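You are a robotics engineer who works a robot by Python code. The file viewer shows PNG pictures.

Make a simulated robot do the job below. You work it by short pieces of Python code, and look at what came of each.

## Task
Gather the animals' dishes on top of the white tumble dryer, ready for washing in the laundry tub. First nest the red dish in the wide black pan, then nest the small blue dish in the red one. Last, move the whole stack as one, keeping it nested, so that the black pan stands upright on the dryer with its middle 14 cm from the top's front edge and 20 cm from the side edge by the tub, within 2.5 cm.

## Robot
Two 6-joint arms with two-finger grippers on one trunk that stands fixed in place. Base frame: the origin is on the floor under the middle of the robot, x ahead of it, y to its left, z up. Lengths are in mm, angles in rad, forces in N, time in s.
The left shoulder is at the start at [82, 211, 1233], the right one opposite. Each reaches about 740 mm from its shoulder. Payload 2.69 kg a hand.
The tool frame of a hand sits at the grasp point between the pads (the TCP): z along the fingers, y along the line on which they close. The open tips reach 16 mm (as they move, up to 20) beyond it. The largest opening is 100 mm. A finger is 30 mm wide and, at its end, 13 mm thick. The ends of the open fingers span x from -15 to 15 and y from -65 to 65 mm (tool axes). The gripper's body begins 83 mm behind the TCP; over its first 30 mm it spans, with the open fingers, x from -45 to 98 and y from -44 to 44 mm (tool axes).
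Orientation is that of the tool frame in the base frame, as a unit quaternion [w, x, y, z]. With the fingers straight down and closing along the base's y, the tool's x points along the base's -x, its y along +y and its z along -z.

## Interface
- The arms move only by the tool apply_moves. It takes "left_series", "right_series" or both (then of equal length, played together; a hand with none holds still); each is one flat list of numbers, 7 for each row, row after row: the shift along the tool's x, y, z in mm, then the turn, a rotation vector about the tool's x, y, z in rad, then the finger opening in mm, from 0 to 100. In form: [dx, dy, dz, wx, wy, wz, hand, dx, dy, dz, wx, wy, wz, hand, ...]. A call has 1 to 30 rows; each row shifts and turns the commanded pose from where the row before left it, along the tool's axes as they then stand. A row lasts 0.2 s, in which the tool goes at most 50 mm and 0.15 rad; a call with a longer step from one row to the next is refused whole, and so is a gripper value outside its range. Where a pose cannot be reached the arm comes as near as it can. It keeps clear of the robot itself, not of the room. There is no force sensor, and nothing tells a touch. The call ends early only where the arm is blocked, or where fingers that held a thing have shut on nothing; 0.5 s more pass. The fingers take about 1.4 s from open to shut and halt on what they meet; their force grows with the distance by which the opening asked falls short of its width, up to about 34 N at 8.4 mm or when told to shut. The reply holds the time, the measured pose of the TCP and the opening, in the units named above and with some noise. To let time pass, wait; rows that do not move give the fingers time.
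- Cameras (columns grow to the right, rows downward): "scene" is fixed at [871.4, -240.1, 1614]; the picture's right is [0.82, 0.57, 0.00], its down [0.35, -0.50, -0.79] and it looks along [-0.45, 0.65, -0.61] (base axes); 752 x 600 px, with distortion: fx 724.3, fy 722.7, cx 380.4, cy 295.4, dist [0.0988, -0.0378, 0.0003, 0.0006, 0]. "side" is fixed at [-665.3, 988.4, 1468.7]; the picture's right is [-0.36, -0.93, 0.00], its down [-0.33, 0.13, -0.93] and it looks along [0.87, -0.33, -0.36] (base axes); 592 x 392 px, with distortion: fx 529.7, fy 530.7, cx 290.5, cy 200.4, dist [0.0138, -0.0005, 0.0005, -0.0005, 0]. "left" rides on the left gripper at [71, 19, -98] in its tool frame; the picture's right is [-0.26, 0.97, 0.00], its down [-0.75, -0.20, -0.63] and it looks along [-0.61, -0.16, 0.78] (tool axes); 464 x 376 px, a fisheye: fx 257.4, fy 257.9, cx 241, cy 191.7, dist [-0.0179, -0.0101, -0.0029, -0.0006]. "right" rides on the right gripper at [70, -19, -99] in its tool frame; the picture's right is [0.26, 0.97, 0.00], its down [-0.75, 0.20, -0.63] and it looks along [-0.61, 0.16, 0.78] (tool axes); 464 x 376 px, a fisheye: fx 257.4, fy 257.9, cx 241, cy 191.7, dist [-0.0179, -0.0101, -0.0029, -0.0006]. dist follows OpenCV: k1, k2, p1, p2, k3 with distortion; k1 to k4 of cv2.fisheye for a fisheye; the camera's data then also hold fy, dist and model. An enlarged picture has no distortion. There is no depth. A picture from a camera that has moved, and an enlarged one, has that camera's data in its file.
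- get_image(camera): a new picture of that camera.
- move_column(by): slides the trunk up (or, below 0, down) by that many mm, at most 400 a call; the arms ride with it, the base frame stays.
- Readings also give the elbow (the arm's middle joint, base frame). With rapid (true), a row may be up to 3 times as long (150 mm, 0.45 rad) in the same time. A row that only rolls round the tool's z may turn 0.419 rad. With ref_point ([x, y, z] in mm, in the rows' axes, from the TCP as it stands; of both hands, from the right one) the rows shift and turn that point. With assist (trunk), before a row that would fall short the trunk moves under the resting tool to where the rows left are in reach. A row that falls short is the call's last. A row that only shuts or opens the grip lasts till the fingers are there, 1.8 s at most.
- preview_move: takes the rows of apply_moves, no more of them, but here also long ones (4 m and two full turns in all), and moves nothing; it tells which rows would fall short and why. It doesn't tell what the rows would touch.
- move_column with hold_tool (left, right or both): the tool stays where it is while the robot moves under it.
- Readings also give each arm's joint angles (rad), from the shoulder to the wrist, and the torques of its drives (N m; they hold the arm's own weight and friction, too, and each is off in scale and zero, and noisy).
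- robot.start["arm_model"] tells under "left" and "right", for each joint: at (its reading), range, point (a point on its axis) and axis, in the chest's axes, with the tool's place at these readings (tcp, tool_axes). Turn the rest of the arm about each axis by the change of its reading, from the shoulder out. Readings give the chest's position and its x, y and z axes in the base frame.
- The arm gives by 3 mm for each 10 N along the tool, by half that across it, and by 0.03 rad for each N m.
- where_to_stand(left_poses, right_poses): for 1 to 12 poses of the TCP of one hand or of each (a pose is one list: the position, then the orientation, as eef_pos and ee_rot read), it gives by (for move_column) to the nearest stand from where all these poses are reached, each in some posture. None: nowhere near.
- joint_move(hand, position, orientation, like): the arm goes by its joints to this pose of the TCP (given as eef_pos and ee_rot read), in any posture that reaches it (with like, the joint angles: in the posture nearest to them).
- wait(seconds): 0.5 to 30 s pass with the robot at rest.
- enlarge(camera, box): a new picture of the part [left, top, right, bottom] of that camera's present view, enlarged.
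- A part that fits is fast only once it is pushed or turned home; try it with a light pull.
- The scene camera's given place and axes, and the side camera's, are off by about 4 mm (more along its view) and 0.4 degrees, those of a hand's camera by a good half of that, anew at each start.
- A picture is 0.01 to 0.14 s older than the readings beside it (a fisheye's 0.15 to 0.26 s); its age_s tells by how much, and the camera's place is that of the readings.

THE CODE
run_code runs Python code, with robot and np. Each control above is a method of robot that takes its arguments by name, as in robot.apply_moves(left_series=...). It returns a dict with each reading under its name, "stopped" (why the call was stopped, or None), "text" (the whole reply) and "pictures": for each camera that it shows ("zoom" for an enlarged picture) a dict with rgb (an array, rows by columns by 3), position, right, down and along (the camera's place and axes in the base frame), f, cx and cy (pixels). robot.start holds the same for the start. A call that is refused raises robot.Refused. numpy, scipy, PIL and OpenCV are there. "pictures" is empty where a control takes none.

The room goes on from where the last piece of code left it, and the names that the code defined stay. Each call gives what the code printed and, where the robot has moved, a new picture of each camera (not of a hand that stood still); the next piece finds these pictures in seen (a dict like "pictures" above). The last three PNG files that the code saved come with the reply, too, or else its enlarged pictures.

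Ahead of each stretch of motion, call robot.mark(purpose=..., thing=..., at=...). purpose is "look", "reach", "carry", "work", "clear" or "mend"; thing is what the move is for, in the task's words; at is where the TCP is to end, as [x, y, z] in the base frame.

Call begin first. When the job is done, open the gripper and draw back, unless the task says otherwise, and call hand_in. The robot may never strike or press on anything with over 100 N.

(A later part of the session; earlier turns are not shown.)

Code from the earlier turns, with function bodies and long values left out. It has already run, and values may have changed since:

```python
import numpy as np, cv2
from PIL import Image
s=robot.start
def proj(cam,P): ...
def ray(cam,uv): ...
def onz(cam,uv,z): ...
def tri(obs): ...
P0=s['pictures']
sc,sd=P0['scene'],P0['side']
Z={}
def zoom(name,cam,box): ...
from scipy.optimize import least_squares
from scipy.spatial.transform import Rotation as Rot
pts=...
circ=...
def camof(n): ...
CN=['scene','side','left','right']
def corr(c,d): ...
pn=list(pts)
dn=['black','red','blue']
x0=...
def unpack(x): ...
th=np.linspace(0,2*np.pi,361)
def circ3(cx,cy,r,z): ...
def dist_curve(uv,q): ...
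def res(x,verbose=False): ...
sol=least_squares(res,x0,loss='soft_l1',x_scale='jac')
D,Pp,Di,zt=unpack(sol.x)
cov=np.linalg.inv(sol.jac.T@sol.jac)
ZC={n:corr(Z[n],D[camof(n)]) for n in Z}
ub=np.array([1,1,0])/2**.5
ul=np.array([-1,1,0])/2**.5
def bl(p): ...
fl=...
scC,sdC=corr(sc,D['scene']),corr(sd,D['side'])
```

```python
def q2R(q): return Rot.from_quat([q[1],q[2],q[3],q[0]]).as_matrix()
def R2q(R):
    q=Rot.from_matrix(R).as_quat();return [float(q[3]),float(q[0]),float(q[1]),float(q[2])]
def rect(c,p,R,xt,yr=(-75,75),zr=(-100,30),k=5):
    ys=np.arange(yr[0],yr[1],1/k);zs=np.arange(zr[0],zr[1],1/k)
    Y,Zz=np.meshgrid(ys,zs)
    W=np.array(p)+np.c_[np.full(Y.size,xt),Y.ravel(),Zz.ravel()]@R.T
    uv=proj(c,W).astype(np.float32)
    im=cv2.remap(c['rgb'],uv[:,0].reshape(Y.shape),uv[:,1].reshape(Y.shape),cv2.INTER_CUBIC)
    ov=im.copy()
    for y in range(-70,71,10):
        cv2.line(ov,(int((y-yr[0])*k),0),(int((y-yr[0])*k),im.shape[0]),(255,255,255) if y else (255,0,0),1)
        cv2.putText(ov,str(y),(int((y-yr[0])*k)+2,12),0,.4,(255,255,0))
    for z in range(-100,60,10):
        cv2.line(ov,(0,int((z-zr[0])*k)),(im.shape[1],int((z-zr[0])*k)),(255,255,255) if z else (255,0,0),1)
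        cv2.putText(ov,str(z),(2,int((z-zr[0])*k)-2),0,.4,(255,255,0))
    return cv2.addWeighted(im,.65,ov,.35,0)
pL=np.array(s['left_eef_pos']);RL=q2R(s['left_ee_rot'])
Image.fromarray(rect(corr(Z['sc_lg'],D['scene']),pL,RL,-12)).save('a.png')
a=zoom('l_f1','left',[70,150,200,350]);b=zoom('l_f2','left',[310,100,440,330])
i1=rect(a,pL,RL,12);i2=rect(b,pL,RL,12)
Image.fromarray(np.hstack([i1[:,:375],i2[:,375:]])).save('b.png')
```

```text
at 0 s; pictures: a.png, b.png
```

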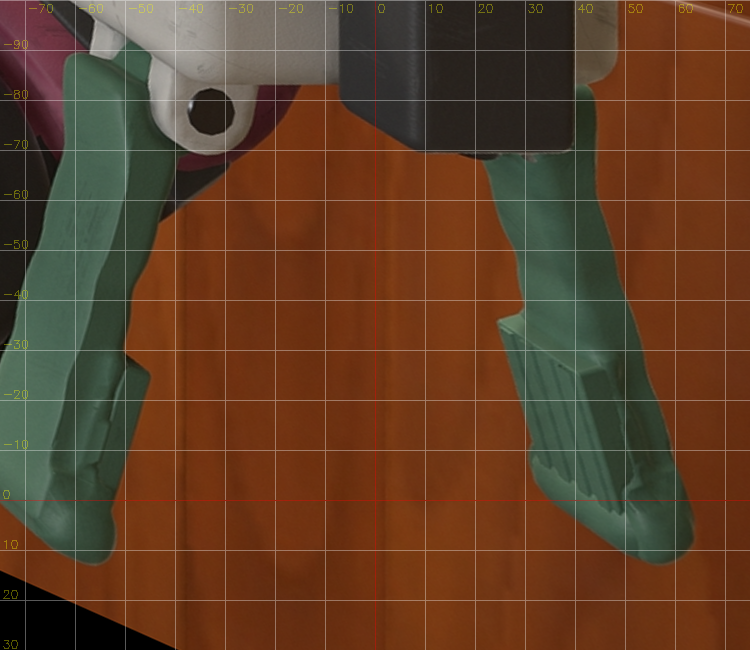

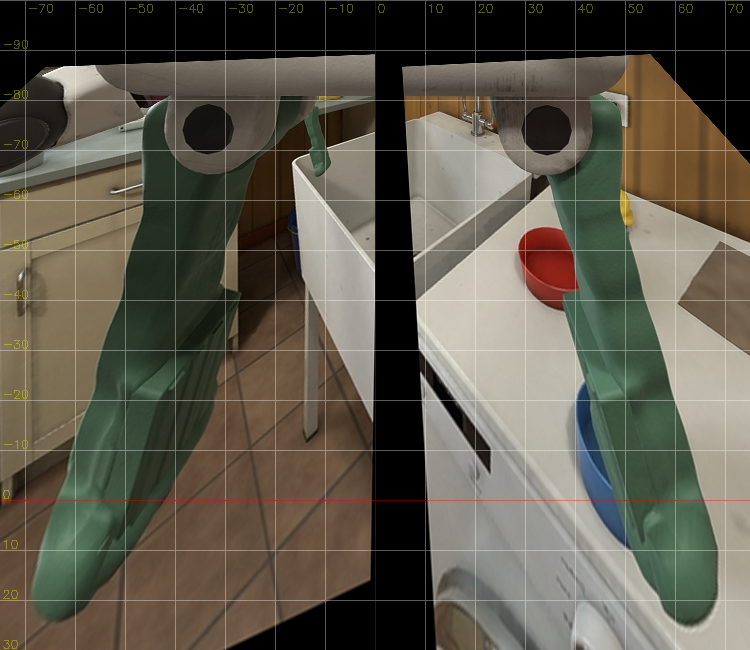

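```python
AM=s['arm_model']['left']
at=np.array(AM['at']);rng=np.array(AM['range']);PT=np.array(AM['point']);AX=np.array(AM['axis'])
def fk(q,full=False):
    R=np.eye(3);t=np.zeros(3);ps=[]
    for i in range(7):
        ps.append(R@PT[i]+t)
        if i==2: continue
        Ri=Rot.from_rotvec(AX[i]/np.linalg.norm(AX[i])*(q[i]-at[i])).as_matrix()
        t=t+R@(PT[i]-Ri@PT[i]);R=R@Ri
    p=R@np.array(AM['tcp'])+t;Rt=R@np.array(AM['tool_axes']).T
    return (p,Rt,ps) if full else (p,Rt)
J=[0,1,3,4,5,6]
def ik(p,R,chz,q0):
    def f(x):
        q=np.zeros(7);q[J]=x;pp,RR=fk(q)
        return np.r_[pp+[0,0,chz]-p,200*Rot.from_matrix(RR@R.T).as_rotvec()]
    r=least_squares(f,np.clip(q0[J],rng[J,0]+1e-4,rng[J,1]-1e-4),bounds=(rng[J,0],rng[J,1]))
    q=np.zeros(7);q[J]=r.x;return q,np.linalg.norm(r.fun)
def uvec(az): return np.array([np.cos(np.radians(az)),np.sin(np.radians(az)),0])
UP=np.array([0,0,1.])
def ori(az,lean,sg=1):
    u=uvec(az);a=np.radians(lean)
    z=u*np.sin(a)-UP*np.cos(a);y=sg*(u*np.cos(a)+UP*np.sin(a))
    return np.c_[np.cross(y,z),y,z]
cB=np.r_[Di['black'][:2],zt];cR=np.r_[Di['red'][:2],zt];cU=np.r_[Di['blue'][:2],zt]
goal=ub*(548+140)+ul*(-279+200)+UP*zt;print(goal)
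for sg in(1,-1):
  for dz in(0,-60,-100,-140):
    print('sg',sg,'dz',dz)
    q=at.copy()
    if sg<0:q[6]+=2.5
    for nm,c,r,h,az,ln in[('red up',cR,75,110,23,12),('red',cR,64,36,23,12),('red',cR,64,36,23,20),('redplace',cB,56,42,45,3),('blue',cU,47,42,45,5),('blue up',cU,47,130,45,5),('pan',cB,86,42,45,30),('goal',goal,86,42,45,30)]:
        q,e=ik(c-uvec(az)*r+UP*h,ori(az,ln,sg),1229+dz,q);print('  ',nm,ln,q.round(2),round(e,1),'elbow',(fk(q,True)[2][3]+[0,0,1229+dz]).round())
```

```text
[542.351 430.628 851.589]
sg 1 dz 0
   red up 12 [-0.96  2.57  0.    1.62 -1.98 -0.24 -3.  ] 163.1 elbow [ 221.  396. 1382.]
   red 12 [-1.09  2.57  0.    1.55 -1.95 -0.34 -3.  ] 199.7 elbow [ 229.  402. 1363.]
   red 20 [-1.08  2.57  0.    1.54 -1.94 -0.34 -3.  ] 191.4 elbow [ 229.  402. 1363.]
   redplace 3 [-1.15  2.18  0.    1.63 -2.86 -0.1  -2.24] 83.5 elbow [ 144.  467. 1331.]
   blue 5 [-1.14  2.57  0.    1.81 -1.68 -0.07 -3.  ] 78.7 elbow [ 231.  405. 1355.]
   blue up 5 [-0.87  2.57  0.    1.93 -1.63  0.21 -3.  ] 61.6 elbow [ 214.  392. 1394.]
   pan 30 [-0.93  1.84  0.    1.76 -2.47  0.37 -3.  ] 19.1 elbow [  65.  492. 1296.]
   goal 30 [-0.01  1.01  0.    2.12 -2.6   1.42 -3.  ] 145.5 elbow [  95.  456. 1077.]
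sg 1 dz -60
   red up 12 [-0.84  2.57  0.    1.66 -1.99 -0.16 -3.  ] 149.1 elbow [ 212.  391. 1338.]
   red 12 [-0.99  2.57  0.    1.59 -1.97 -0.27 -3.  ] 174.3 elbow [ 223.  397. 1318.]
   red 20 [-0.98  2.57  0.    1.57 -1.97 -0.27 -3.  ] 163.0 elbow [ 222.  397. 1318.]
   redplace 3 [-1.15  2.21  0.    1.5  -2.86 -0.28 -2.19] 79.7 elbow [ 152.  463. 1274.]
   blue 5 [-0.95  2.57  0.    1.9  -2.86 -0.14 -1.79] 72.4 elbow [ 220.  396. 1324.]
   blue up 5 [-0.85  2.57  0.    1.8  -2.86 -0.33 -1.74] 91.5 elbow [ 212.  392. 1336.]
   pan 30 [-1.05  2.15  0.    1.77 -2.53  0.34 -2.64] 27.0 elbow [ 137.  468. 1275.]
   goal 30 [-0.87  2.57  0.    1.81 -1.65  0.02 -3.  ] 111.9 elbow [ 214.  392. 1335.]
sg 1 dz -100
   red up 12 [-0.77  2.57  0.    1.68 -1.99 -0.1  -3.  ] 145.7 elbow [ 204.  388. 1308.]
   red 12 [-0.92  2.57  0.    1.61 -1.98 -0.22 -3.  ] 162.1 elbow [ 218.  394. 1288.]
   red 20 [-0.91  2.57  0.    1.6  -1.98 -0.22 -3.  ] 148.4 elbow [ 217.  394. 1289.]
   redplace 3 [-1.15  2.28  0.    1.62 -2.04  0.21 -3.  ] 109.4 elbow [ 169.  454. 1239.]
   blue 5 [-0.83  2.57  0.    1.95 -1.62  0.26 -3.  ] 62.5 elbow [ 210.  391. 1300.]
   blue up 5 [-0.52  2.55  0.    2.05 -1.52  0.56 -3.  ] 82.5 elbow [ 173.  383. 1335.]
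   pan 30 [-0.89  2.1   0.    1.77 -2.21  0.53 -3.  ] 57.9 elbow [ 123.  472. 1237.]
   goal 30 [-0.76  2.57  0.    1.85 -1.65  0.12 -3.  ] 95.6 elbow [ 203.  388. 1309.]
sg 1 dz -140
   red up 12 [-0.68  2.57  0.    1.71 -1.98 -0.03 -3.  ] 146.9 elbow [ 195.  385. 1278.]
   red 12 [-0.84  2.57  0.    1.63 -1.99 -0.17 -3.  ] 154.4 elbow [ 211.  391. 1258.]
   red 20 [-0.83  2.57  0.    1.62 -1.99 -0.17 -3.  ] 138.2 elbow [ 211.  391. 1259.]
   redplace 3 [-0.97  2.27  0.    1.73 -2.    0.49 -3.  ] 131.6 elbow [ 162.  451. 1214.]
   blue 5 [-0.69  2.57  0.    2.   -1.57  0.39 -3.  ] 69.4 elbow [ 196.  385. 1277.]
   blue up 5 [-0.33  2.48  0.    2.09 -1.49  0.74 -3.  ] 94.8 elbow [ 143.  395. 1299.]
   pan 30 [-0.76  2.13  0.    1.85 -2.16  0.77 -3.  ] 83.7 elbow [ 126.  466. 1209.]
   goal 30 [-0.65  2.57  0.    1.89 -1.65  0.22 -3.  ] 83.0 elbow [ 191.  383. 1283.]
sg -1 dz 0
   red up 12 [ 0.82  0.78  0.    0.87 -2.56  1.62 -1.42] 0.0 elbow [ 290.  381. 1127.]
   red 12 [ 0.85  0.69  0.    0.54 -2.61  1.33 -1.53] 0.0 elbow [ 303.  360. 1120.]
   red 20 [ 0.69  0.7   0.    0.84 -2.6   1.3  -1.42] 0.0 elbow [ 273.  372. 1088.]
   redplace 3 [-0.18  1.34  0.    1.03 -1.68  1.26 -1.38] 0.0 elbow [  67.  493. 1162.]
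   blue 5 [ 0.17  0.98  0.    1.59 -2.22  1.68 -0.73] 0.0 elbow [ 138.  448. 1076.]
   blue up 5 [ 0.27  1.17  0.    1.68 -2.01  1.82 -0.62] 0.0 elbow [ 151.  472. 1130.]
   pan 30 [-0.76  1.63  0.    1.63 -2.11  0.49 -0.46] 0.0 elbow [  29.  498. 1251.]
   goal 30 [ 0.31  0.65  0.    1.71 -2.86  1.65 -0.7 ] 3.4 elbow [ 185.  378. 1021.]
sg -1 dz -60
   red up 12 [ 0.91  0.83  0.    0.92 -2.54  1.76 -1.4 ] 0.0 elbow [ 297.  388. 1094.]
   red 12 [ 0.87  0.75  0.    0.73 -2.59  1.53 -1.47] 0.0 elbow [ 299.  373. 1072.]
   red 20 [ 0.73  0.77  0.    0.98 -2.56  1.48 -1.37] 0.0 elbow [ 274.  386. 1047.]
   redplace 3 [-0.31  1.54  0.    1.12 -1.47  1.25 -1.34] 0.0 elbow [  63.  500. 1158.]
   blue 5 [ 0.23  1.11  0.    1.66 -2.08  1.78 -0.65] 0.0 elbow [ 146.  466. 1053.]
   blue up 5 [ 0.38  1.28  0.    1.69 -1.88  1.91 -0.58] 0.0 elbow [ 162.  481. 1107.]
   pan 30 [-1.05  2.15  0.    1.77 -2.53  0.34  0.51] 27.0 elbow [ 137.  468. 1275.]
   goal 30 [-1.    2.57  0.    2.01  0.01 -0.32 -1.63] 76.4 elbow [ 224.  398. 1316.]
sg -1 dz -100
   red up 12 [-0.9   2.57  0.    1.49  0.07  0.43 -1.97] 82.8 elbow [ 217.  394. 1290.]
   red 12 [-1.01  2.57  0.    1.61  0.37  0.26 -2.29] 109.5 elbow [ 224.  398. 1275.]
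   red 20 [-0.98  2.57  0.    1.66  0.37  0.16 -2.3 ] 101.6 elbow [ 222.  397. 1279.]
   redplace 3 [-0.93  1.99  0.    1.2  -0.72  0.9  -1.55] 0.0 elbow [  97.  484. 1218.]
   blue 5 [-0.94  2.55  0.    1.69 -0.55  0.51 -1.02] 0.0 elbow [ 218.  398. 1283.]
   blue up 5 [-0.59  2.43  0.    1.66 -0.77  0.88 -0.87] 0.0 elbow [ 166.  412. 1310.]
   pan 30 [-0.88  2.08  0.    1.75 -2.15  0.54  0.05] 57.8 elbow [ 118.  474. 1235.]
   goal 30 [-0.9   2.57  0.    2.09  0.25 -0.36 -1.85] 61.4 elbow [ 216.  393. 1290.]
sg -1 dz -140
   red up 12 [-0.83  2.57  0.    1.41 -0.04  0.56 -1.85] 77.4 elbow [ 211.  391. 1259.]
   red 12 [-0.96  2.57  0.    1.55  0.24  0.33 -2.15] 96.6 elbow [ 221.  396. 1241.]
   red 20 [-0.94  2.57  0.    1.62  0.29  0.19 -2.22] 85.9 elbow [ 219.  395. 1245.]
   redplace 3 [-0.58  1.87  0.    1.1  -1.03  1.21 -1.44] 8.9 elbow [  82.  491. 1162.]
   blue 5 [-0.78  2.49  0.    1.68 -0.68  0.67 -0.93] 0.0 elbow [ 193.  405. 1258.]
   blue up 5 [-0.46  2.4   0.    1.62 -0.79  1.03 -0.86] 0.0 elbow [ 150.  414. 1277.]
   pan 30 [-0.6   1.97  0.    1.62 -1.76  0.86 -0.48] 81.0 elbow [  99.  482. 1185.]
   goal 30 [-0.79  2.57  0.    1.74 -0.76  0.21 -0.82] 64.1 elbow [ 206.  389. 1265.]
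at 0 s; pictures: none, as the robot has not moved
```

```python
seeds={'red':[.85,.69,0,.54,-2.61,1.33,-1.53],'redplace':[-.18,1.34,0,1.03,-1.68,1.26,-1.38],'blue':[.17,.98,0,1.59,-2.22,1.68,-.73],'pan':[-.5,1.4,0,1.6,-2.1,.8,-.6],'goal':[.31,.65,0,1.71,-2.7,1.65,-.7]}
def marg(q): return np.minimum(q-rng[:,0],rng[:,1]-q)[J].min()
for nm,c,r,h,ln,azs in[('red',cR,64,36,12,(0,10,20,30,40)),('redplace',cB,56,42,3,(15,30,45,60,75)),('blue',cU,47,42,5,(0,15,30,45,60,75)),('pan',cB,86,42,30,(15,30,45,55,65,75,90)),('goal',goal,86,42,30,(0,10,20,30,40))]:
    for az in azs:
        out=[]
        for dh in(0,80):
            q,e=ik(c-uvec(az)*r+UP*(h+dh),ori(az,ln,-1),1229,np.array(seeds[nm],float))
            out.append(f"{q[J].round(2)} e{e:.0f} m{marg(q):.2f} el{(fk(q,True)[2][3]+[0,0,1229]).round()}")
        print(nm,az,*out)
```

```text
red 0 [ 0.92  0.75  0.28 -2.48  1.22 -2.11] e0 m0.25 el[ 308.  368. 1144.] [ 0.9   0.83  0.62 -2.46  1.52 -1.97] e0 m0.40 el[ 296.  389. 1153.]
red 10 [ 0.86  0.72  0.46 -2.53  1.29 -1.83] e0 m0.33 el[ 301.  368. 1127.] [ 0.88  0.81  0.71 -2.51  1.55 -1.74] e0 m0.36 el[ 295.  385. 1144.]
red 20 [ 0.85  0.7   0.53 -2.59  1.32 -1.59] e0 m0.27 el[ 302.  362. 1121.] [ 0.88  0.78  0.76 -2.56  1.58 -1.52] e0 m0.30 el[ 298.  379. 1140.]
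red 30 [ 0.87  0.67  0.54 -2.66  1.34 -1.38] e0 m0.20 el[ 308.  353. 1121.] [ 0.9   0.75  0.77 -2.63  1.6  -1.32] e0 m0.23 el[ 305.  370. 1140.]
red 40 [ 0.92  0.63  0.47 -2.73  1.32 -1.19] e0 m0.13 el[ 319.  342. 1129.] [ 0.94  0.71  0.74 -2.7   1.61 -1.13] e0 m0.16 el[ 315.  359. 1144.]
redplace 15 [-0.18  1.34  0.88 -1.61  1.25 -2.07] e0 m0.75 el[  68.  493. 1162.] [-0.38  1.6   1.01 -1.31  1.25 -2.02] e0 m0.76 el[  60.  501. 1234.]
redplace 30 [-0.2   1.35  0.98 -1.63  1.24 -1.71] e0 m0.77 el[  65.  493. 1164.] [-0.41  1.63  1.09 -1.3   1.21 -1.68] e0 m0.74 el[  60.  500. 1242.]
redplace 45 [-0.18  1.34  1.03 -1.68  1.26 -1.38] e0 m0.75 el[  67.  493. 1162.] [-0.37  1.62  1.14 -1.37  1.23 -1.34] e0 m0.78 el[  63.  500. 1241.]
redplace 60 [-0.13  1.32  1.06 -1.75  1.3  -1.07] e0 m0.71 el[  75.  492. 1157.] [-0.27  1.58  1.16 -1.47  1.3  -1.02] e0 m0.71 el[  69.  501. 1230.]
redplace 75 [-0.06  1.29  1.05 -1.82  1.35 -0.78] e0 m0.66 el[  87.  489. 1149.] [-0.15  1.53  1.15 -1.59  1.39 -0.72] e0 m0.61 el[  80.  500. 1214.]
blue 0 [ 0.08  1.1   1.5  -2.04  1.52 -1.61] e0 m0.48 el[ 114.  467. 1101.] [ 0.12  1.3   1.59 -1.84  1.61 -1.52] e0 m0.40 el[ 119.  488. 1157.]
blue 15 [ 0.09  1.07  1.55 -2.1   1.56 -1.3 ] e0 m0.44 el[ 118.  463. 1094.] [ 0.15  1.27  1.64 -1.89  1.65 -1.2 ] e0 m0.35 el[ 125.  485. 1149.]
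blue 30 [ 0.12  1.03  1.58 -2.16  1.62 -1.01] e0 m0.39 el[ 126.  457. 1085.] [ 0.2   1.21  1.67 -1.96  1.73 -0.9 ] e0 m0.28 el[ 135.  479. 1138.]
blue 45 [ 0.17  0.98  1.59 -2.22  1.68 -0.73] e0 m0.32 el[ 138.  448. 1076.] [ 0.26  1.15  1.68 -2.03  1.81 -0.63] e0 m0.20 el[ 150.  471. 1125.]
blue 60 [ 0.22  0.93  1.57 -2.28  1.74 -0.47] e0 m0.26 el[ 152.  439. 1069.] [ 0.32  1.09  1.66 -2.1   1.88 -0.37] e0 m0.12 el[ 166.  461. 1114.]
blue 75 [ 0.28  0.89  1.53 -2.34  1.79 -0.23] e0 m0.22 el[ 168.  429. 1064.] [ 0.38  1.03  1.62 -2.17  1.95 -0.14] e0 m0.06 el[ 182.  450. 1107.]
pan 15 [-0.86  1.4   1.32 -0.72  0.36 -2.53] e0 m0.29 el[ -26.  486. 1210.] [-1.15  2.    1.28 -2.86 -0.51  0.23] e37 m0.00 el[  96.  485. 1314.]
pan 30 [-0.9   1.54  1.46 -1.32  0.22 -1.56] e0 m0.25 el[  -2.  493. 1240.] [-1.15  2.09  1.51 -2.66 -0.11  0.33] e52 m0.00 el[ 120.  477. 1323.]
pan 45 [-0.76  1.63  1.63 -2.11  0.49 -0.46] e0 m0.39 el[  29.  498. 1251.] [-0.99  2.14  1.77 -2.39  0.42  0.35] e43 m0.16 el[ 132.  469. 1337.]
pan 55 [-0.6   1.55  1.7  -2.23  0.76 -0.26] e0 m0.55 el[  30.  499. 1227.] [-0.84  2.07  1.77 -2.09  0.59  0.14] e29 m0.31 el[ 115.  475. 1334.]
pan 65 [-0.44  1.45  1.72 -2.29  1.02 -0.15] e0 m0.57 el[  36.  497. 1195.] [-0.75  2.03  1.77 -1.98  0.72  0.16] e12 m0.40 el[ 109.  477. 1333.]
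pan 75 [-0.28  1.34  1.7  -2.36  1.26 -0.07] e0 m0.50 el[  51.  492. 1162.] [-0.46  1.79  1.77 -2.01  1.07  0.1 ] e0 m0.69 el[  76.  495. 1284.]
pan 90 [-0.06  1.19  1.6  -2.48  1.53  0.03] e0 m0.39 el[  85.  479. 1121.] [-0.07  1.46  1.69 -2.21  1.57  0.11] e0 m0.43 el[  88.  498. 1195.]
goal 0 [ 0.08  1.    1.49 -2.12  1.08 -1.62] e0 m0.75 el[ 117.  453. 1077.] [ 0.13  1.21  1.61 -1.97  1.18 -1.49] e0 m0.82 el[ 122.  479. 1131.]
goal 10 [ 0.1   0.95  1.6  -2.31  1.18 -1.32] e0 m0.55 el[ 123.  445. 1066.] [ 0.17  1.15  1.72 -2.15  1.3  -1.2 ] e0 m0.70 el[ 133.  472. 1119.]
goal 20 [ 0.15  0.88  1.68 -2.49  1.32 -1.08] e0 m0.37 el[ 135.  431. 1052.] [ 0.24  1.06  1.8  -2.32  1.47 -0.98] e0 m0.53 el[ 151.  459. 1101.]
goal 30 [ 0.21  0.78  1.73 -2.66  1.47 -0.9 ] e0 m0.21 el[ 153.  411. 1036.] [ 0.32  0.95  1.84 -2.48  1.65 -0.81] e0 m0.35 el[ 174.  439. 1081.]
goal 40 [ 0.28  0.68  1.73 -2.82  1.6  -0.77] e0 m0.05 el[ 174.  387. 1023.] [ 0.4   0.82  1.84 -2.65  1.81 -0.7 ] e0 m0.19 el[ 199.  414. 1064.]
at 0 s; pictures: none, as the robot has not moved
```

```python
from scipy.interpolate import BSpline
cmd={'p':np.array(s['left_eef_pos'],float),'R':ori(-90,0,-1),'az':-90.,'ln':0.,'g':100.}
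def path(ctrl,v=42,w=.13,ramp=3,nmin=3):
    """ctrl: list of (p,az,lean,grip) control points of a clamped B-spline, from the present command on"""
    C=np.array([np.r_[cmd['p'],cmd['az'],cmd['ln'],cmd['g']]]+[np.r_[p,a,l,g] for p,a,l,g in ctrl])
    k=min(2,len(C)-1);t=np.r_[np.zeros(k),np.linspace(0,1,len(C)-k+1),np.ones(k)]
    u=np.linspace(0,1,600);X=BSpline(t,C,k)(u);d=np.diff(X,axis=0)
    ds=np.maximum(np.linalg.norm(d[:,:3],axis=1)/v,np.radians(np.hypot(d[:,3],d[:,4]))/w)+1e-9
    S=np.r_[0,np.cumsum(ds)];n=nmin
    while True:
        i=np.arange(n);sp=np.minimum(1,np.minimum((i+.6)/ramp,(n-i-.4)/ramp))
        if sp.sum()>=S[-1]:break
        n+=1
    ss=np.cumsum(sp)/sp.sum()*S[-1]
    return np.c_[[np.interp(ss,S,X[:,j]) for j in range(6)]].T
def rows(W):
    p,R=cmd['p'],cmd['R'];out=[]
    for x in W:
        Rn=ori(x[3],x[4],-1)
        out+=list(R.T@(x[:3]-p))+list(Rot.from_matrix(R.T@Rn).as_rotvec())+[float(np.clip(x[5],0,100))]
        p,R=x[:3],Rn
    return [float(a) for a in out]
last=s
def check(W,verbose=True):
    q=np.array(last['left_joint angles']);chz=last['chest position'][2]-1.5
    for x in W:
        q1,e=ik(x[:3],ori(x[3],x[4],-1),chz,q)
        if verbose:print(x.round(0),q1[J].round(2),f'e{e:.0f} m{marg(q1):.2f} dq{abs(q1-q).max():.2f}',(fk(q1,True)[2][3]+[0,0,chz]).round())
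        q=q1
    print(robot.preview_move(left_series=rows(W))['text'])
def go(W):
    global last
    r=robot.apply_moves(left_series=rows(W));x=W[-1]
    cmd.update(p=x[:3].copy(),R=ori(x[3],x[4],-1),az=x[3],ln=x[4],g=x[5]);last=r
    print(r['text'])
    print('stopped',r['stopped'],'pos err',np.array(r['left_eef_pos'])-cmd['p'],'rot err',Rot.from_matrix(q2R(r['left_ee_rot'])@cmd['R'].T).as_rotvec())
    return r
def pinch(c,az,r,h,ln,back=0):
    """TCP for the finger tips' pinch line (9 mm past the TCP) at radius r, height h on the near wall"""
    return c-uvec(az)*r+UP*h-ori(az,ln,-1)[:,2]*(9+back)
pre=pinch(cR,20,62.2,27,12,back=45)
W=path([(np.array([380,370,1190.]),-35,8,70),(pinch(cR,20,62.2,27,12,back=170),20,12,34),(pre,20,12,34)])
print(len(W));check(W)
```

```text
20
[ 194.  265. 1231.  -89.    0.   99.] [ 0.67  2.1   2.29 -0.73  1.71 -2.31] e0 m0.22 dq0.02 [  62.  458. 1382.]
[ 207.  272. 1228.  -85.    1.   97.] [ 0.63  2.07  2.25 -0.78  1.72 -2.27] e0 m0.26 dq0.05 [  71.  463. 1375.]
[ 229.  284. 1222.  -78.    2.   94.] [ 0.56  2.03  2.18 -0.85  1.73 -2.22] e0 m0.28 dq0.07 [  79.  467. 1367.]
[ 253.  298. 1216.  -71.    3.   90.] [ 0.47  2.03  2.1  -0.91  1.69 -2.2 ] e0 m0.32 dq0.10 [  82.  467. 1366.]
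[ 278.  311. 1209.  -64.    4.   86.] [ 0.34  2.08  2.01 -0.93  1.6  -2.2 ] e0 m0.40 dq0.13 [  82.  461. 1376.]
[ 303.  323. 1201.  -57.    5.   82.] [ 0.2   2.15  1.93 -0.91  1.49 -2.21] e0 m0.42 dq0.14 [  85.  452. 1390.]
[ 327.  336. 1193.  -50.    6.   77.] [ 0.05  2.22  1.85 -0.87  1.37 -2.21] e0 m0.34 dq0.15 [  93.  440. 1405.]
[ 351.  347. 1184.  -42.    6.   73.] [-0.09  2.3   1.77 -0.8   1.26 -2.2 ] e0 m0.27 dq0.14 [ 106.  428. 1417.]
[ 375.  358. 1174.  -35.    7.   69.] [-0.23  2.37  1.7  -0.72  1.16 -2.18] e0 m0.20 dq0.14 [ 123.  416. 1426.]
[ 398.  368. 1163.  -28.    8.   65.] [-0.36  2.43  1.63 -0.62  1.06 -2.16] e0 m0.13 dq0.13 [ 143.  404. 1430.]
[ 421.  377. 1150.  -21.    9.   60.] [-0.49  2.5   1.56 -0.51  0.98 -2.14] e0 m0.07 dq0.13 [ 164.  393. 1431.]
[ 444.  385. 1135.  -13.   10.   56.] [-0.61  2.57  1.5  -0.4   0.91 -2.1 ] e0 m0.00 dq0.12 [ 187.  382. 1427.]
[ 465.  391. 1118.   -6.   10.   51.] [-0.68  2.57  1.49 -0.33  0.81 -2.04] e12 m0.00 dq0.10 [ 195.  385. 1419.]
[ 488.  397. 1096.    1.   11.   46.] [-0.76  2.57  1.49 -0.25  0.69 -2.01] e27 m0.00 dq0.12 [ 203.  388. 1409.]
[ 511.  403. 1067.    9.   11.   42.] [-0.85  2.57  1.51 -0.12  0.54 -2.02] e44 m0.00 dq0.15 [ 212.  392. 1397.]
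[ 532.  408. 1032.   14.   12.   38.] [-0.94  2.57  1.57  0.08  0.38 -2.13] e64 m0.00 dq0.20 [ 219.  395. 1385.]
[549. 413. 994.  18.  12.  35.] [-1.    2.57  1.63  0.3   0.27 -2.3 ] e86 m0.00 dq0.22 [ 224.  398. 1376.]
[559. 416. 961.  20.  12.  34.] [-1.04  2.57  1.65  0.41  0.23 -2.4 ] e108 m0.00 dq0.12 [ 226.  400. 1370.]
[565. 418. 939.  20.  12.  34.] [-1.06  2.57  1.66  0.47  0.23 -2.45] e122 m0.00 dq0.05 [ 228.  401. 1366.]
[566. 419. 931.  20.  12.  34.] [-1.07  2.57  1.66  0.48  0.23 -2.47] e127 m0.00 dq0.02 [ 228.  401. 1365.]
left hand would fall short: row 13, 14, 15, 16, 17, 18, 19 (row 13: joint 2 at its end (1 is at the shoulder); short by 28.0 mm and 0.122 rad; another posture of the arm reaches the last pose; with assist the robot looks for a place from which the rows are in reach)
at 0 s; pictures: scene, side
```

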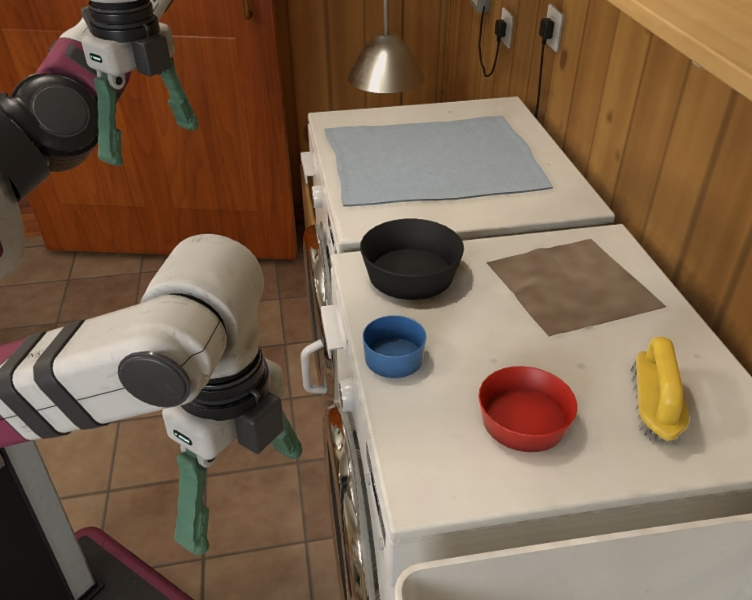

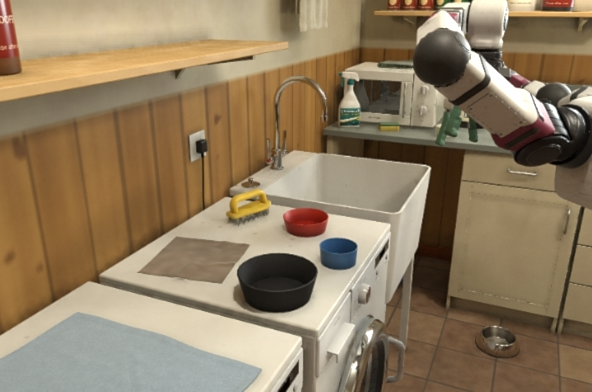

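```python
def detJ(q):
    p,R=fk(q);M=[]
    for j in J:
        q2=q.copy();q2[j]+=1e-5;p2,R2=fk(q2);M.append(np.r_[(p2-p)/300,Rot.from_matrix(R2@R.T).as_rotvec()]/1e-5)
    return np.linalg.det(M)
p1=pinch(cR,20,62.2,27,12,back=130)
q1,e=ik(p1,ori(20,12,-1),1229,np.array(seeds['red'],float));print(p1,q1,e)
for t in np.linspace(0,1,16):
    q=at+(q1-at)*t;p,R,ps=fk(q,True)
    print((p+[0,0,1229]).round(),R[:,2].round(2),round(np.degrees(np.arctan2(-R[1,1],-R[0,1]))),round(detJ(q),3),(ps[3]+[0,0,1229]).round())
```

```text
[ 549.753  412.619 1014.551] [ 0.825  0.856  0.     1.039 -2.473  1.781 -1.404] 2.9876091294723976e-13
[ 188.  261. 1232.] [-0.  0. -1.] -90 0.146 [  58.  456. 1385.]
[ 224.  272. 1237.] [ 0.11 -0.03 -0.99] -85 0.123 [  73.  466. 1369.]
[ 260.  283. 1242.] [ 0.21 -0.06 -0.98] -80 0.089 [  88.  474. 1352.]
[ 296.  296. 1246.] [ 0.29 -0.08 -0.95] -74 0.042 [ 104.  480. 1335.]
[ 330.  310. 1249.] [ 0.37 -0.1  -0.92] -68 -0.018 [ 120.  485. 1318.]
[ 363.  326. 1249.] [ 0.43 -0.1  -0.9 ] -61 -0.091 [ 136.  487. 1300.]
[ 394.  343. 1245.] [ 0.47 -0.1  -0.88] -54 -0.176 [ 152.  487. 1283.]
[ 423.  359. 1237.] [ 0.5  -0.09 -0.86] -45 -0.269 [ 168.  485. 1265.]
[ 450.  376. 1224.] [ 0.52 -0.08 -0.85] -36 -0.37 [ 184.  481. 1248.]
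[ 475.  391. 1206.] [ 0.52 -0.06 -0.85] -27 -0.472 [ 200.  475. 1231.]
[ 497.  403. 1183.] [ 0.5  -0.03 -0.87] -17 -0.573 [ 216.  466. 1214.]
[ 515.  413. 1155.] [ 0.47 -0.01 -0.88] -8 -0.667 [ 230.  456. 1198.]
[ 530.  419. 1124.] [ 0.42  0.01 -0.91] 1 -0.75 [ 245.  444. 1182.]
[ 541.  421. 1089.] [ 0.36  0.03 -0.93] 8 -0.815 [ 258.  431. 1168.]
[ 548.  419. 1052.] [ 0.28  0.05 -0.96] 14 -0.858 [ 270.  415. 1154.]
[ 550.  413. 1015.] [ 0.2   0.07 -0.98] 20 -0.876 [ 282.  398. 1141.]
at 0 s; pictures: none, as the robot has not moved
```

```python
robot.mark(purpose='reach',thing='red dish',at=[float(a) for a in pinch(cR,20,62.2,27,12)])
r=robot.joint_move(hand='left',position=[float(a) for a in p1],orientation=R2q(ori(20,12,-1)),like=[float(a) for a in q1])
print(r['text']);last=r
if r['stopped'] is None and np.linalg.norm(np.array(r['left_eef_pos'])-p1)<5:
    cmd.update(p=p1.copy(),R=ori(20,12,-1),az=20.,ln=12.)
    W=path([(pre,20,12,34)],v=24)
    r=go(W)
```

```text
time_s: 2.7
left_eef_pos: [550.1, 412.9, 1013.1]
left_ee_rot: [-0.084, 0.815, -0.571, 0.06]
left_finger_gap: 100.0
left_joint angles: [0.824, 0.855, 0.0, 1.038, -2.471, 1.78, -1.405]
left_joint torques: [12.8, 8.44, 0.35, 3.3, 0.8, -0.16, 0.01]
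left_elbow: [282.7, 397.5, 1142.1]
right_eef_pos: [549.6, 15.5, 1102.3]
right_ee_rot: [-0.002, 0.0, 1.0, 0.0]
right_finger_gap: 99.9
right_joint angles: [1.51, 0.005, 0.0, 0.6, -2.843, 2.007, -2.707]
right_joint torques: [14.64, 4.31, -0.2, 3.12, 0.81, -0.02, -0.03]
right_elbow: [362.2, -125.8, 1232.8]
trunk travel left (down, up): [-787.0, 153.0]
chest position: [-0.3, -0.3, 1230.8]
chest axes: [[1.0, -0.0001, -0.0001], [0.0001, 1.0, -0.0003], [0.0001, 0.0003, 1.0]]
time_s: 4.5
left_eef_pos: [565.9, 418.4, 930.9]
left_ee_rot: [-0.087, 0.814, -0.571, 0.06]
left_finger_gap: 33.7
left_joint angles: [0.796, 0.752, 0.0, 0.796, -2.557, 1.518, -1.503]
left_joint torques: [12.99, 8.44, 0.34, 3.85, 0.87, -0.2, 0.02]
left_elbow: [288.3, 376.2, 1117.1]
right_eef_pos: [549.7, 15.4, 1102.2]
right_ee_rot: [-0.002, 0.0, 1.0, 0.0]
right_finger_gap: 99.9
right_joint angles: [1.51, 0.005, 0.0, 0.6, -2.843, 2.007, -2.707]
right_joint torques: [14.54, 3.72, -0.25, 3.02, 0.82, -0.03, -0.02]
right_elbow: [362.2, -125.8, 1232.8]
left joints allow a turn about the tool's z of: [1.396, -4.363]
trunk travel left (down, up): [-787.0, 153.0]
chest position: [-0.2, -0.3, 1230.8]
chest axes: [[1.0, 0.0, -0.0002], [0.0, 1.0, -0.0002], [0.0002, 0.0002, 1.0]]
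stopped None pos err [-0.46  -0.263 -0.509] rot err [ 0.002 -0.002 -0.002]
at 4 s; pictures: scene, left, side
```

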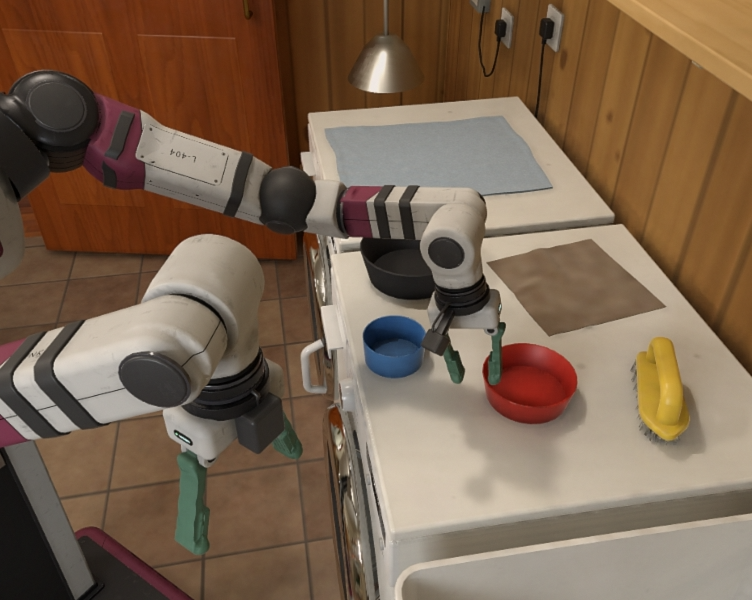

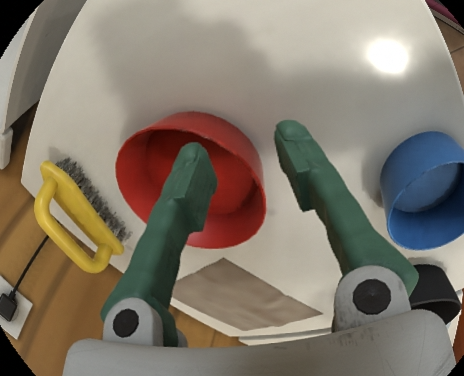

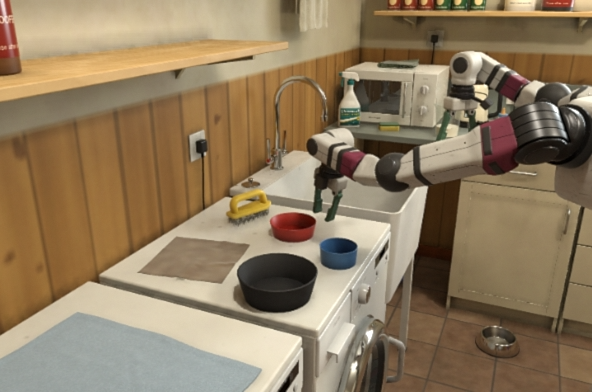

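```python
zoom('sc_red2','scene',[460,330,586,430])
zoom('sd_red2','side',[256,186,356,252])
zoom('l_red2','left',[105,95,325,265])
```

```text
at 4 s; pictures: 032_zoom.png, 033_zoom.png, 034_zoom.png
```

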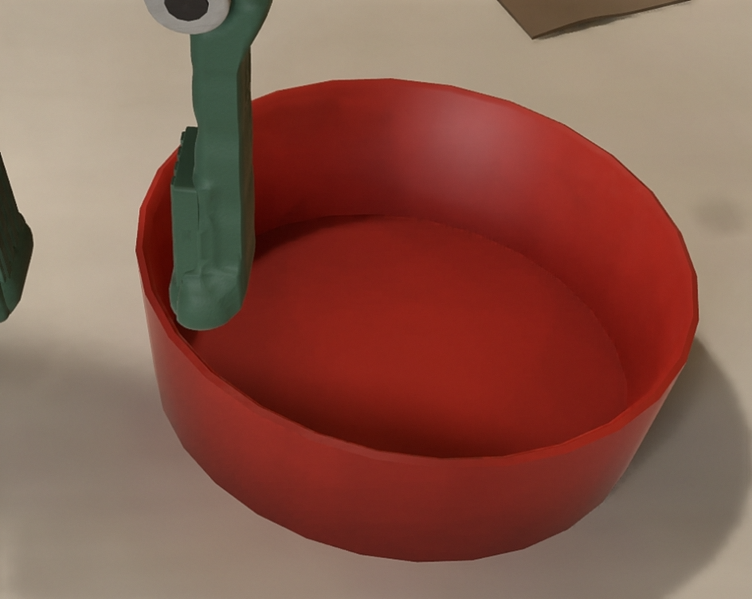

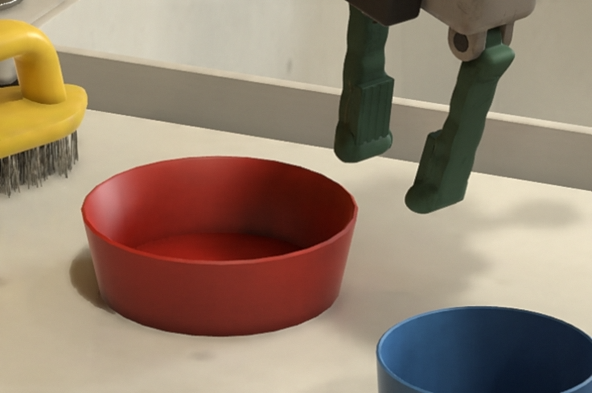

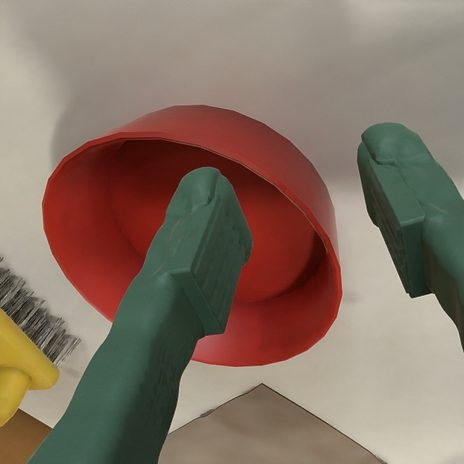

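```python
obs={'sc_red2':{'rim':[(136,252),(140,208),(159,168),(278,90),(333,80),(392,79),(452,84),(510,100),(563,123),(612,155),(653,193),(682,236),(697,280),(697,324),(684,367),(655,404),(613,435),(558,456),(496,466),(430,466)],
 'base':[(162,407),(183,447),(215,484),(256,515),(305,540),(360,556),(418,562),(472,560),(524,549),(569,529),(604,501)]},
'sd_red2':{'rim':[(82,208),(97,185),(140,165),(210,156),(275,161),(330,178),(357,207),(343,232),(300,254),(235,264),(165,261),(105,240)],
 'base':[(103,300),(130,321),(170,332),(220,336),(270,331),(310,319),(336,298)]},
'l_red2':{'rim':[(42,205),(49,179),(64,157),(87,141),(118,132),(341,268),(342,294),(336,318),(323,338),(305,351),(283,360),(258,365),(230,366),(200,362),(52,253),(70,281),(95,307)],
 'base':[(146,114),(174,106),(204,105),(235,111),(264,123),(291,142),(312,164),(327,189)]}}
def fitdish(d,o,c0,free_z=True,cor=True):
    r1,r0,h=Di[d][2],Di[d][3],Di[d][4]-zt
    def f(x):
        z=x[2] if free_z else c0[2];out=[]
        for n,oo in o.items():
            c=corr(Z[n],D[camof(n)]) if camof(n) in('scene','side') else (handcor(Z[n]) if cor and 'handcor' in globals() else Z[n])
            for w,uv in oo.items():
                out+=list(dist_curve(uv,proj(c,circ3(x[0],x[1],r1,z+h) if w=='rim' else circ3(x[0],x[1],r0,z))))
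        return out
    r=least_squares(f,c0);return r.x,np.std(r.fun)
c0=np.array([620,485,zt])
print(fitdish('red',{k:obs[k] for k in('sc_red2','sd_red2')},c0))
for k in obs: print(k,fitdish('red',{k:obs[k]},c0),fitdish('red',{k:obs[k]},c0,False))
print('cloth B',proj(Z['l_red2'],Pp['B']),'seen (262,383)')
pL=np.array(last['left_eef_pos']);RL=q2R(last['left_ee_rot'])
a=zoom('l_f1','left',[80,120,240,350]);b=zoom('l_f2','left',[260,100,440,330])
i1=rect(a,pL,RL,12);i2=rect(b,pL,RL,12)
Image.fromarray(np.hstack([i1[:,:375],i2[:,375:]])).save('b.png')
c=zoom('sc_g','scene',[405,295,531,395])
Image.fromarray(rect(corr(c,D['scene']),pL,RL,12)).save('a.png')
c=zoom('l_blue2','left',[360,120,464,260]);im=c['rgb'].copy()
for r_,z_ in((Di['blue'][2],Di['blue'][4]),(Di['blue'][3],zt)):
    cv2.polylines(im,[proj(c,circ3(cU[0],cU[1],r_,z_)).round().astype(np.int32)],True,(255,255,0),1)
Image.fromarray(im).save('c.png')
```

```text
(array([616.066, 490.306, 851.572]), np.float64(0.9560310988734833))
sc_red2 (array([616.072, 490.214, 851.639]), np.float64(0.9898972686592263)) (array([616.056, 490.262, 851.589]), np.float64(0.9901690730878483))
sd_red2 (array([619.396, 489.275, 850.083]), np.float64(0.8193460057017888)) (array([616.252, 490.492, 851.589]), np.float64(0.8381983036831939))
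l_red2 (array([616.379, 485.627, 847.329]), np.float64(0.3915797292522017)) (array([615.106, 483.263, 851.589]), np.float64(1.9142752981045092))
cloth B [[260.135 391.085]] seen (262,383)
at 4 s; pictures: b.png, a.png, c.png
```

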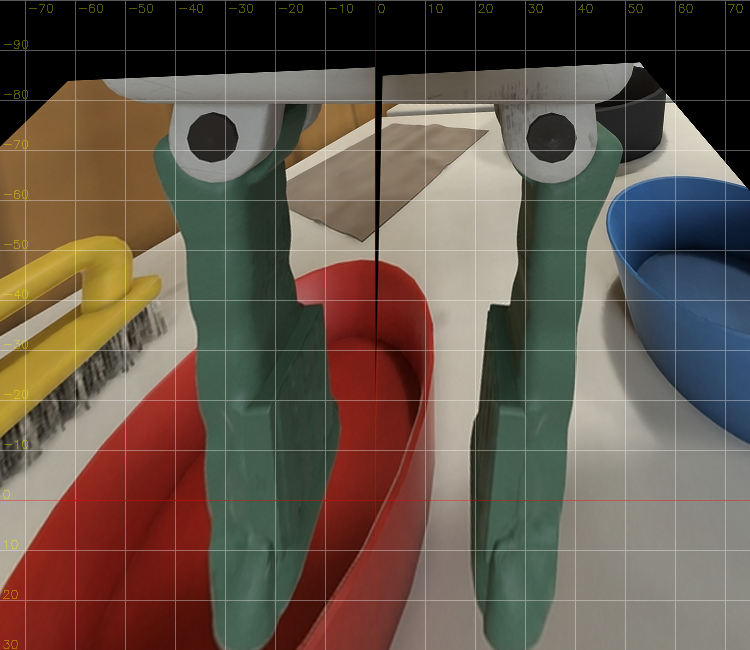

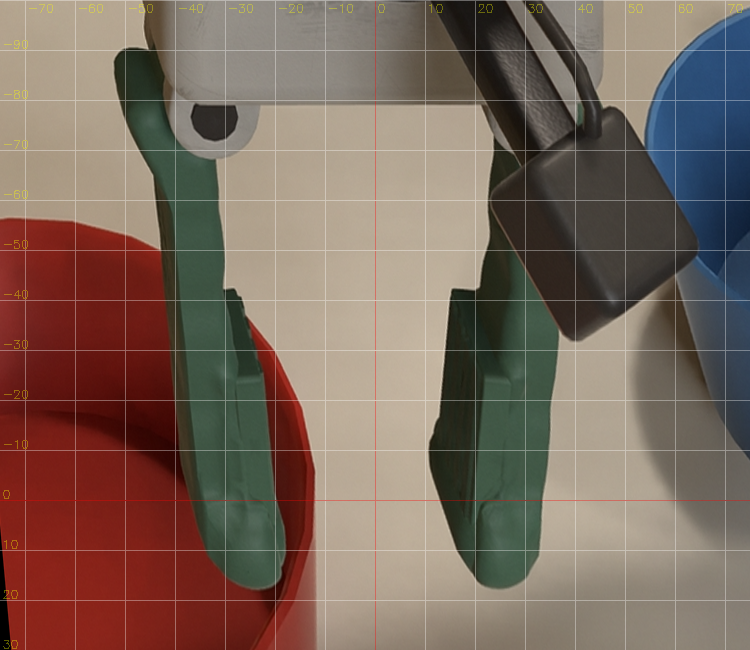

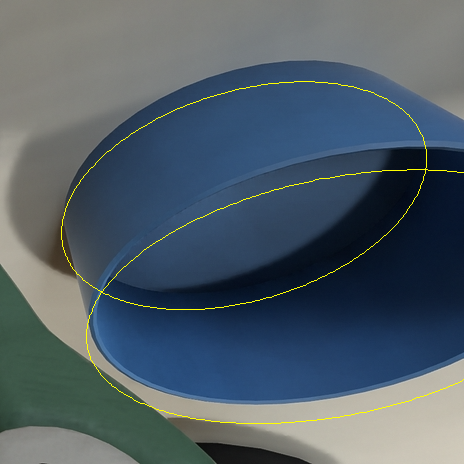

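```python
for i in range(3):
    g=robot.get_image(camera='left');c=g['pictures']['left']
    print(c['position'],c['along'],g.get('left_eef_pos'),cmd['R'].T@(c['position']-cmd['p']))
print(ori(-90,0,-1).T@(P0['left']['position']-np.array(s['left_eef_pos'])))
zoom('sd_g','side',[290,160,390,226])
zoom('sc_g','scene',[405,295,531,395])
zoom('l_cloth2','left',[160,240,340,350])
```

```text
[ 553.8  339.  1022. ] [ 0.096  0.682 -0.725] None [ 70.563  19.361 -96.73 ]
[ 553.8  339.  1022. ] [ 0.096  0.682 -0.725] None [ 70.563  19.361 -96.73 ]
[ 553.8  339.  1022. ] [ 0.096  0.682 -0.725] None [ 70.563  19.361 -96.73 ]
[ 70.1  17.4 -98.7]
at 4 s; pictures: 042_zoom.png, 043_zoom.png, 044_zoom.png
```

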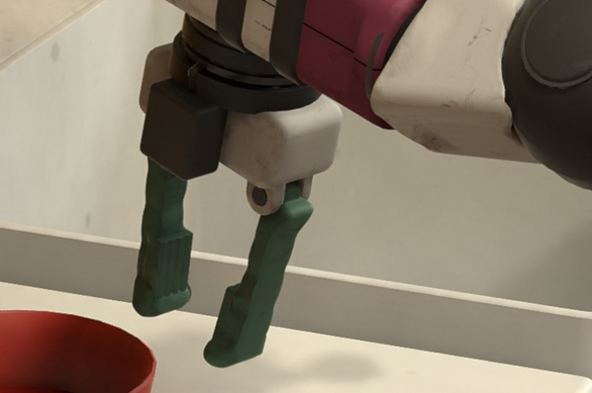

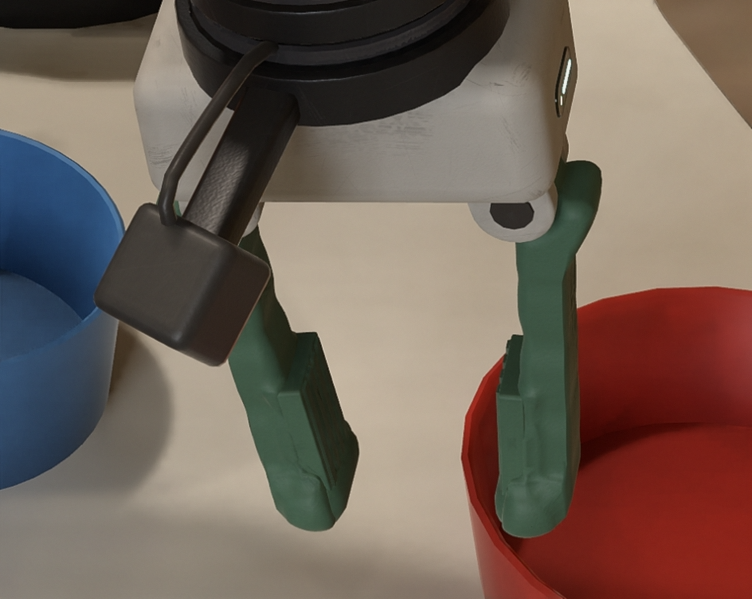

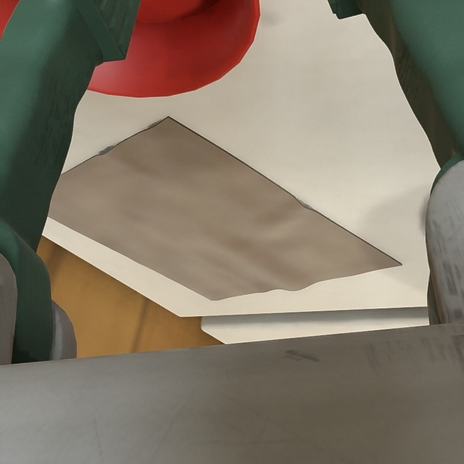

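```python
for n in('l_f1','l_f2','l_blue2'):
    Image.fromarray(Z[n]['rgb']).resize((928,928),Image.BICUBIC).save(n+'.png')
```

```text
at 4 s; pictures: l_f1.png, l_f2.png, l_blue2.png
```

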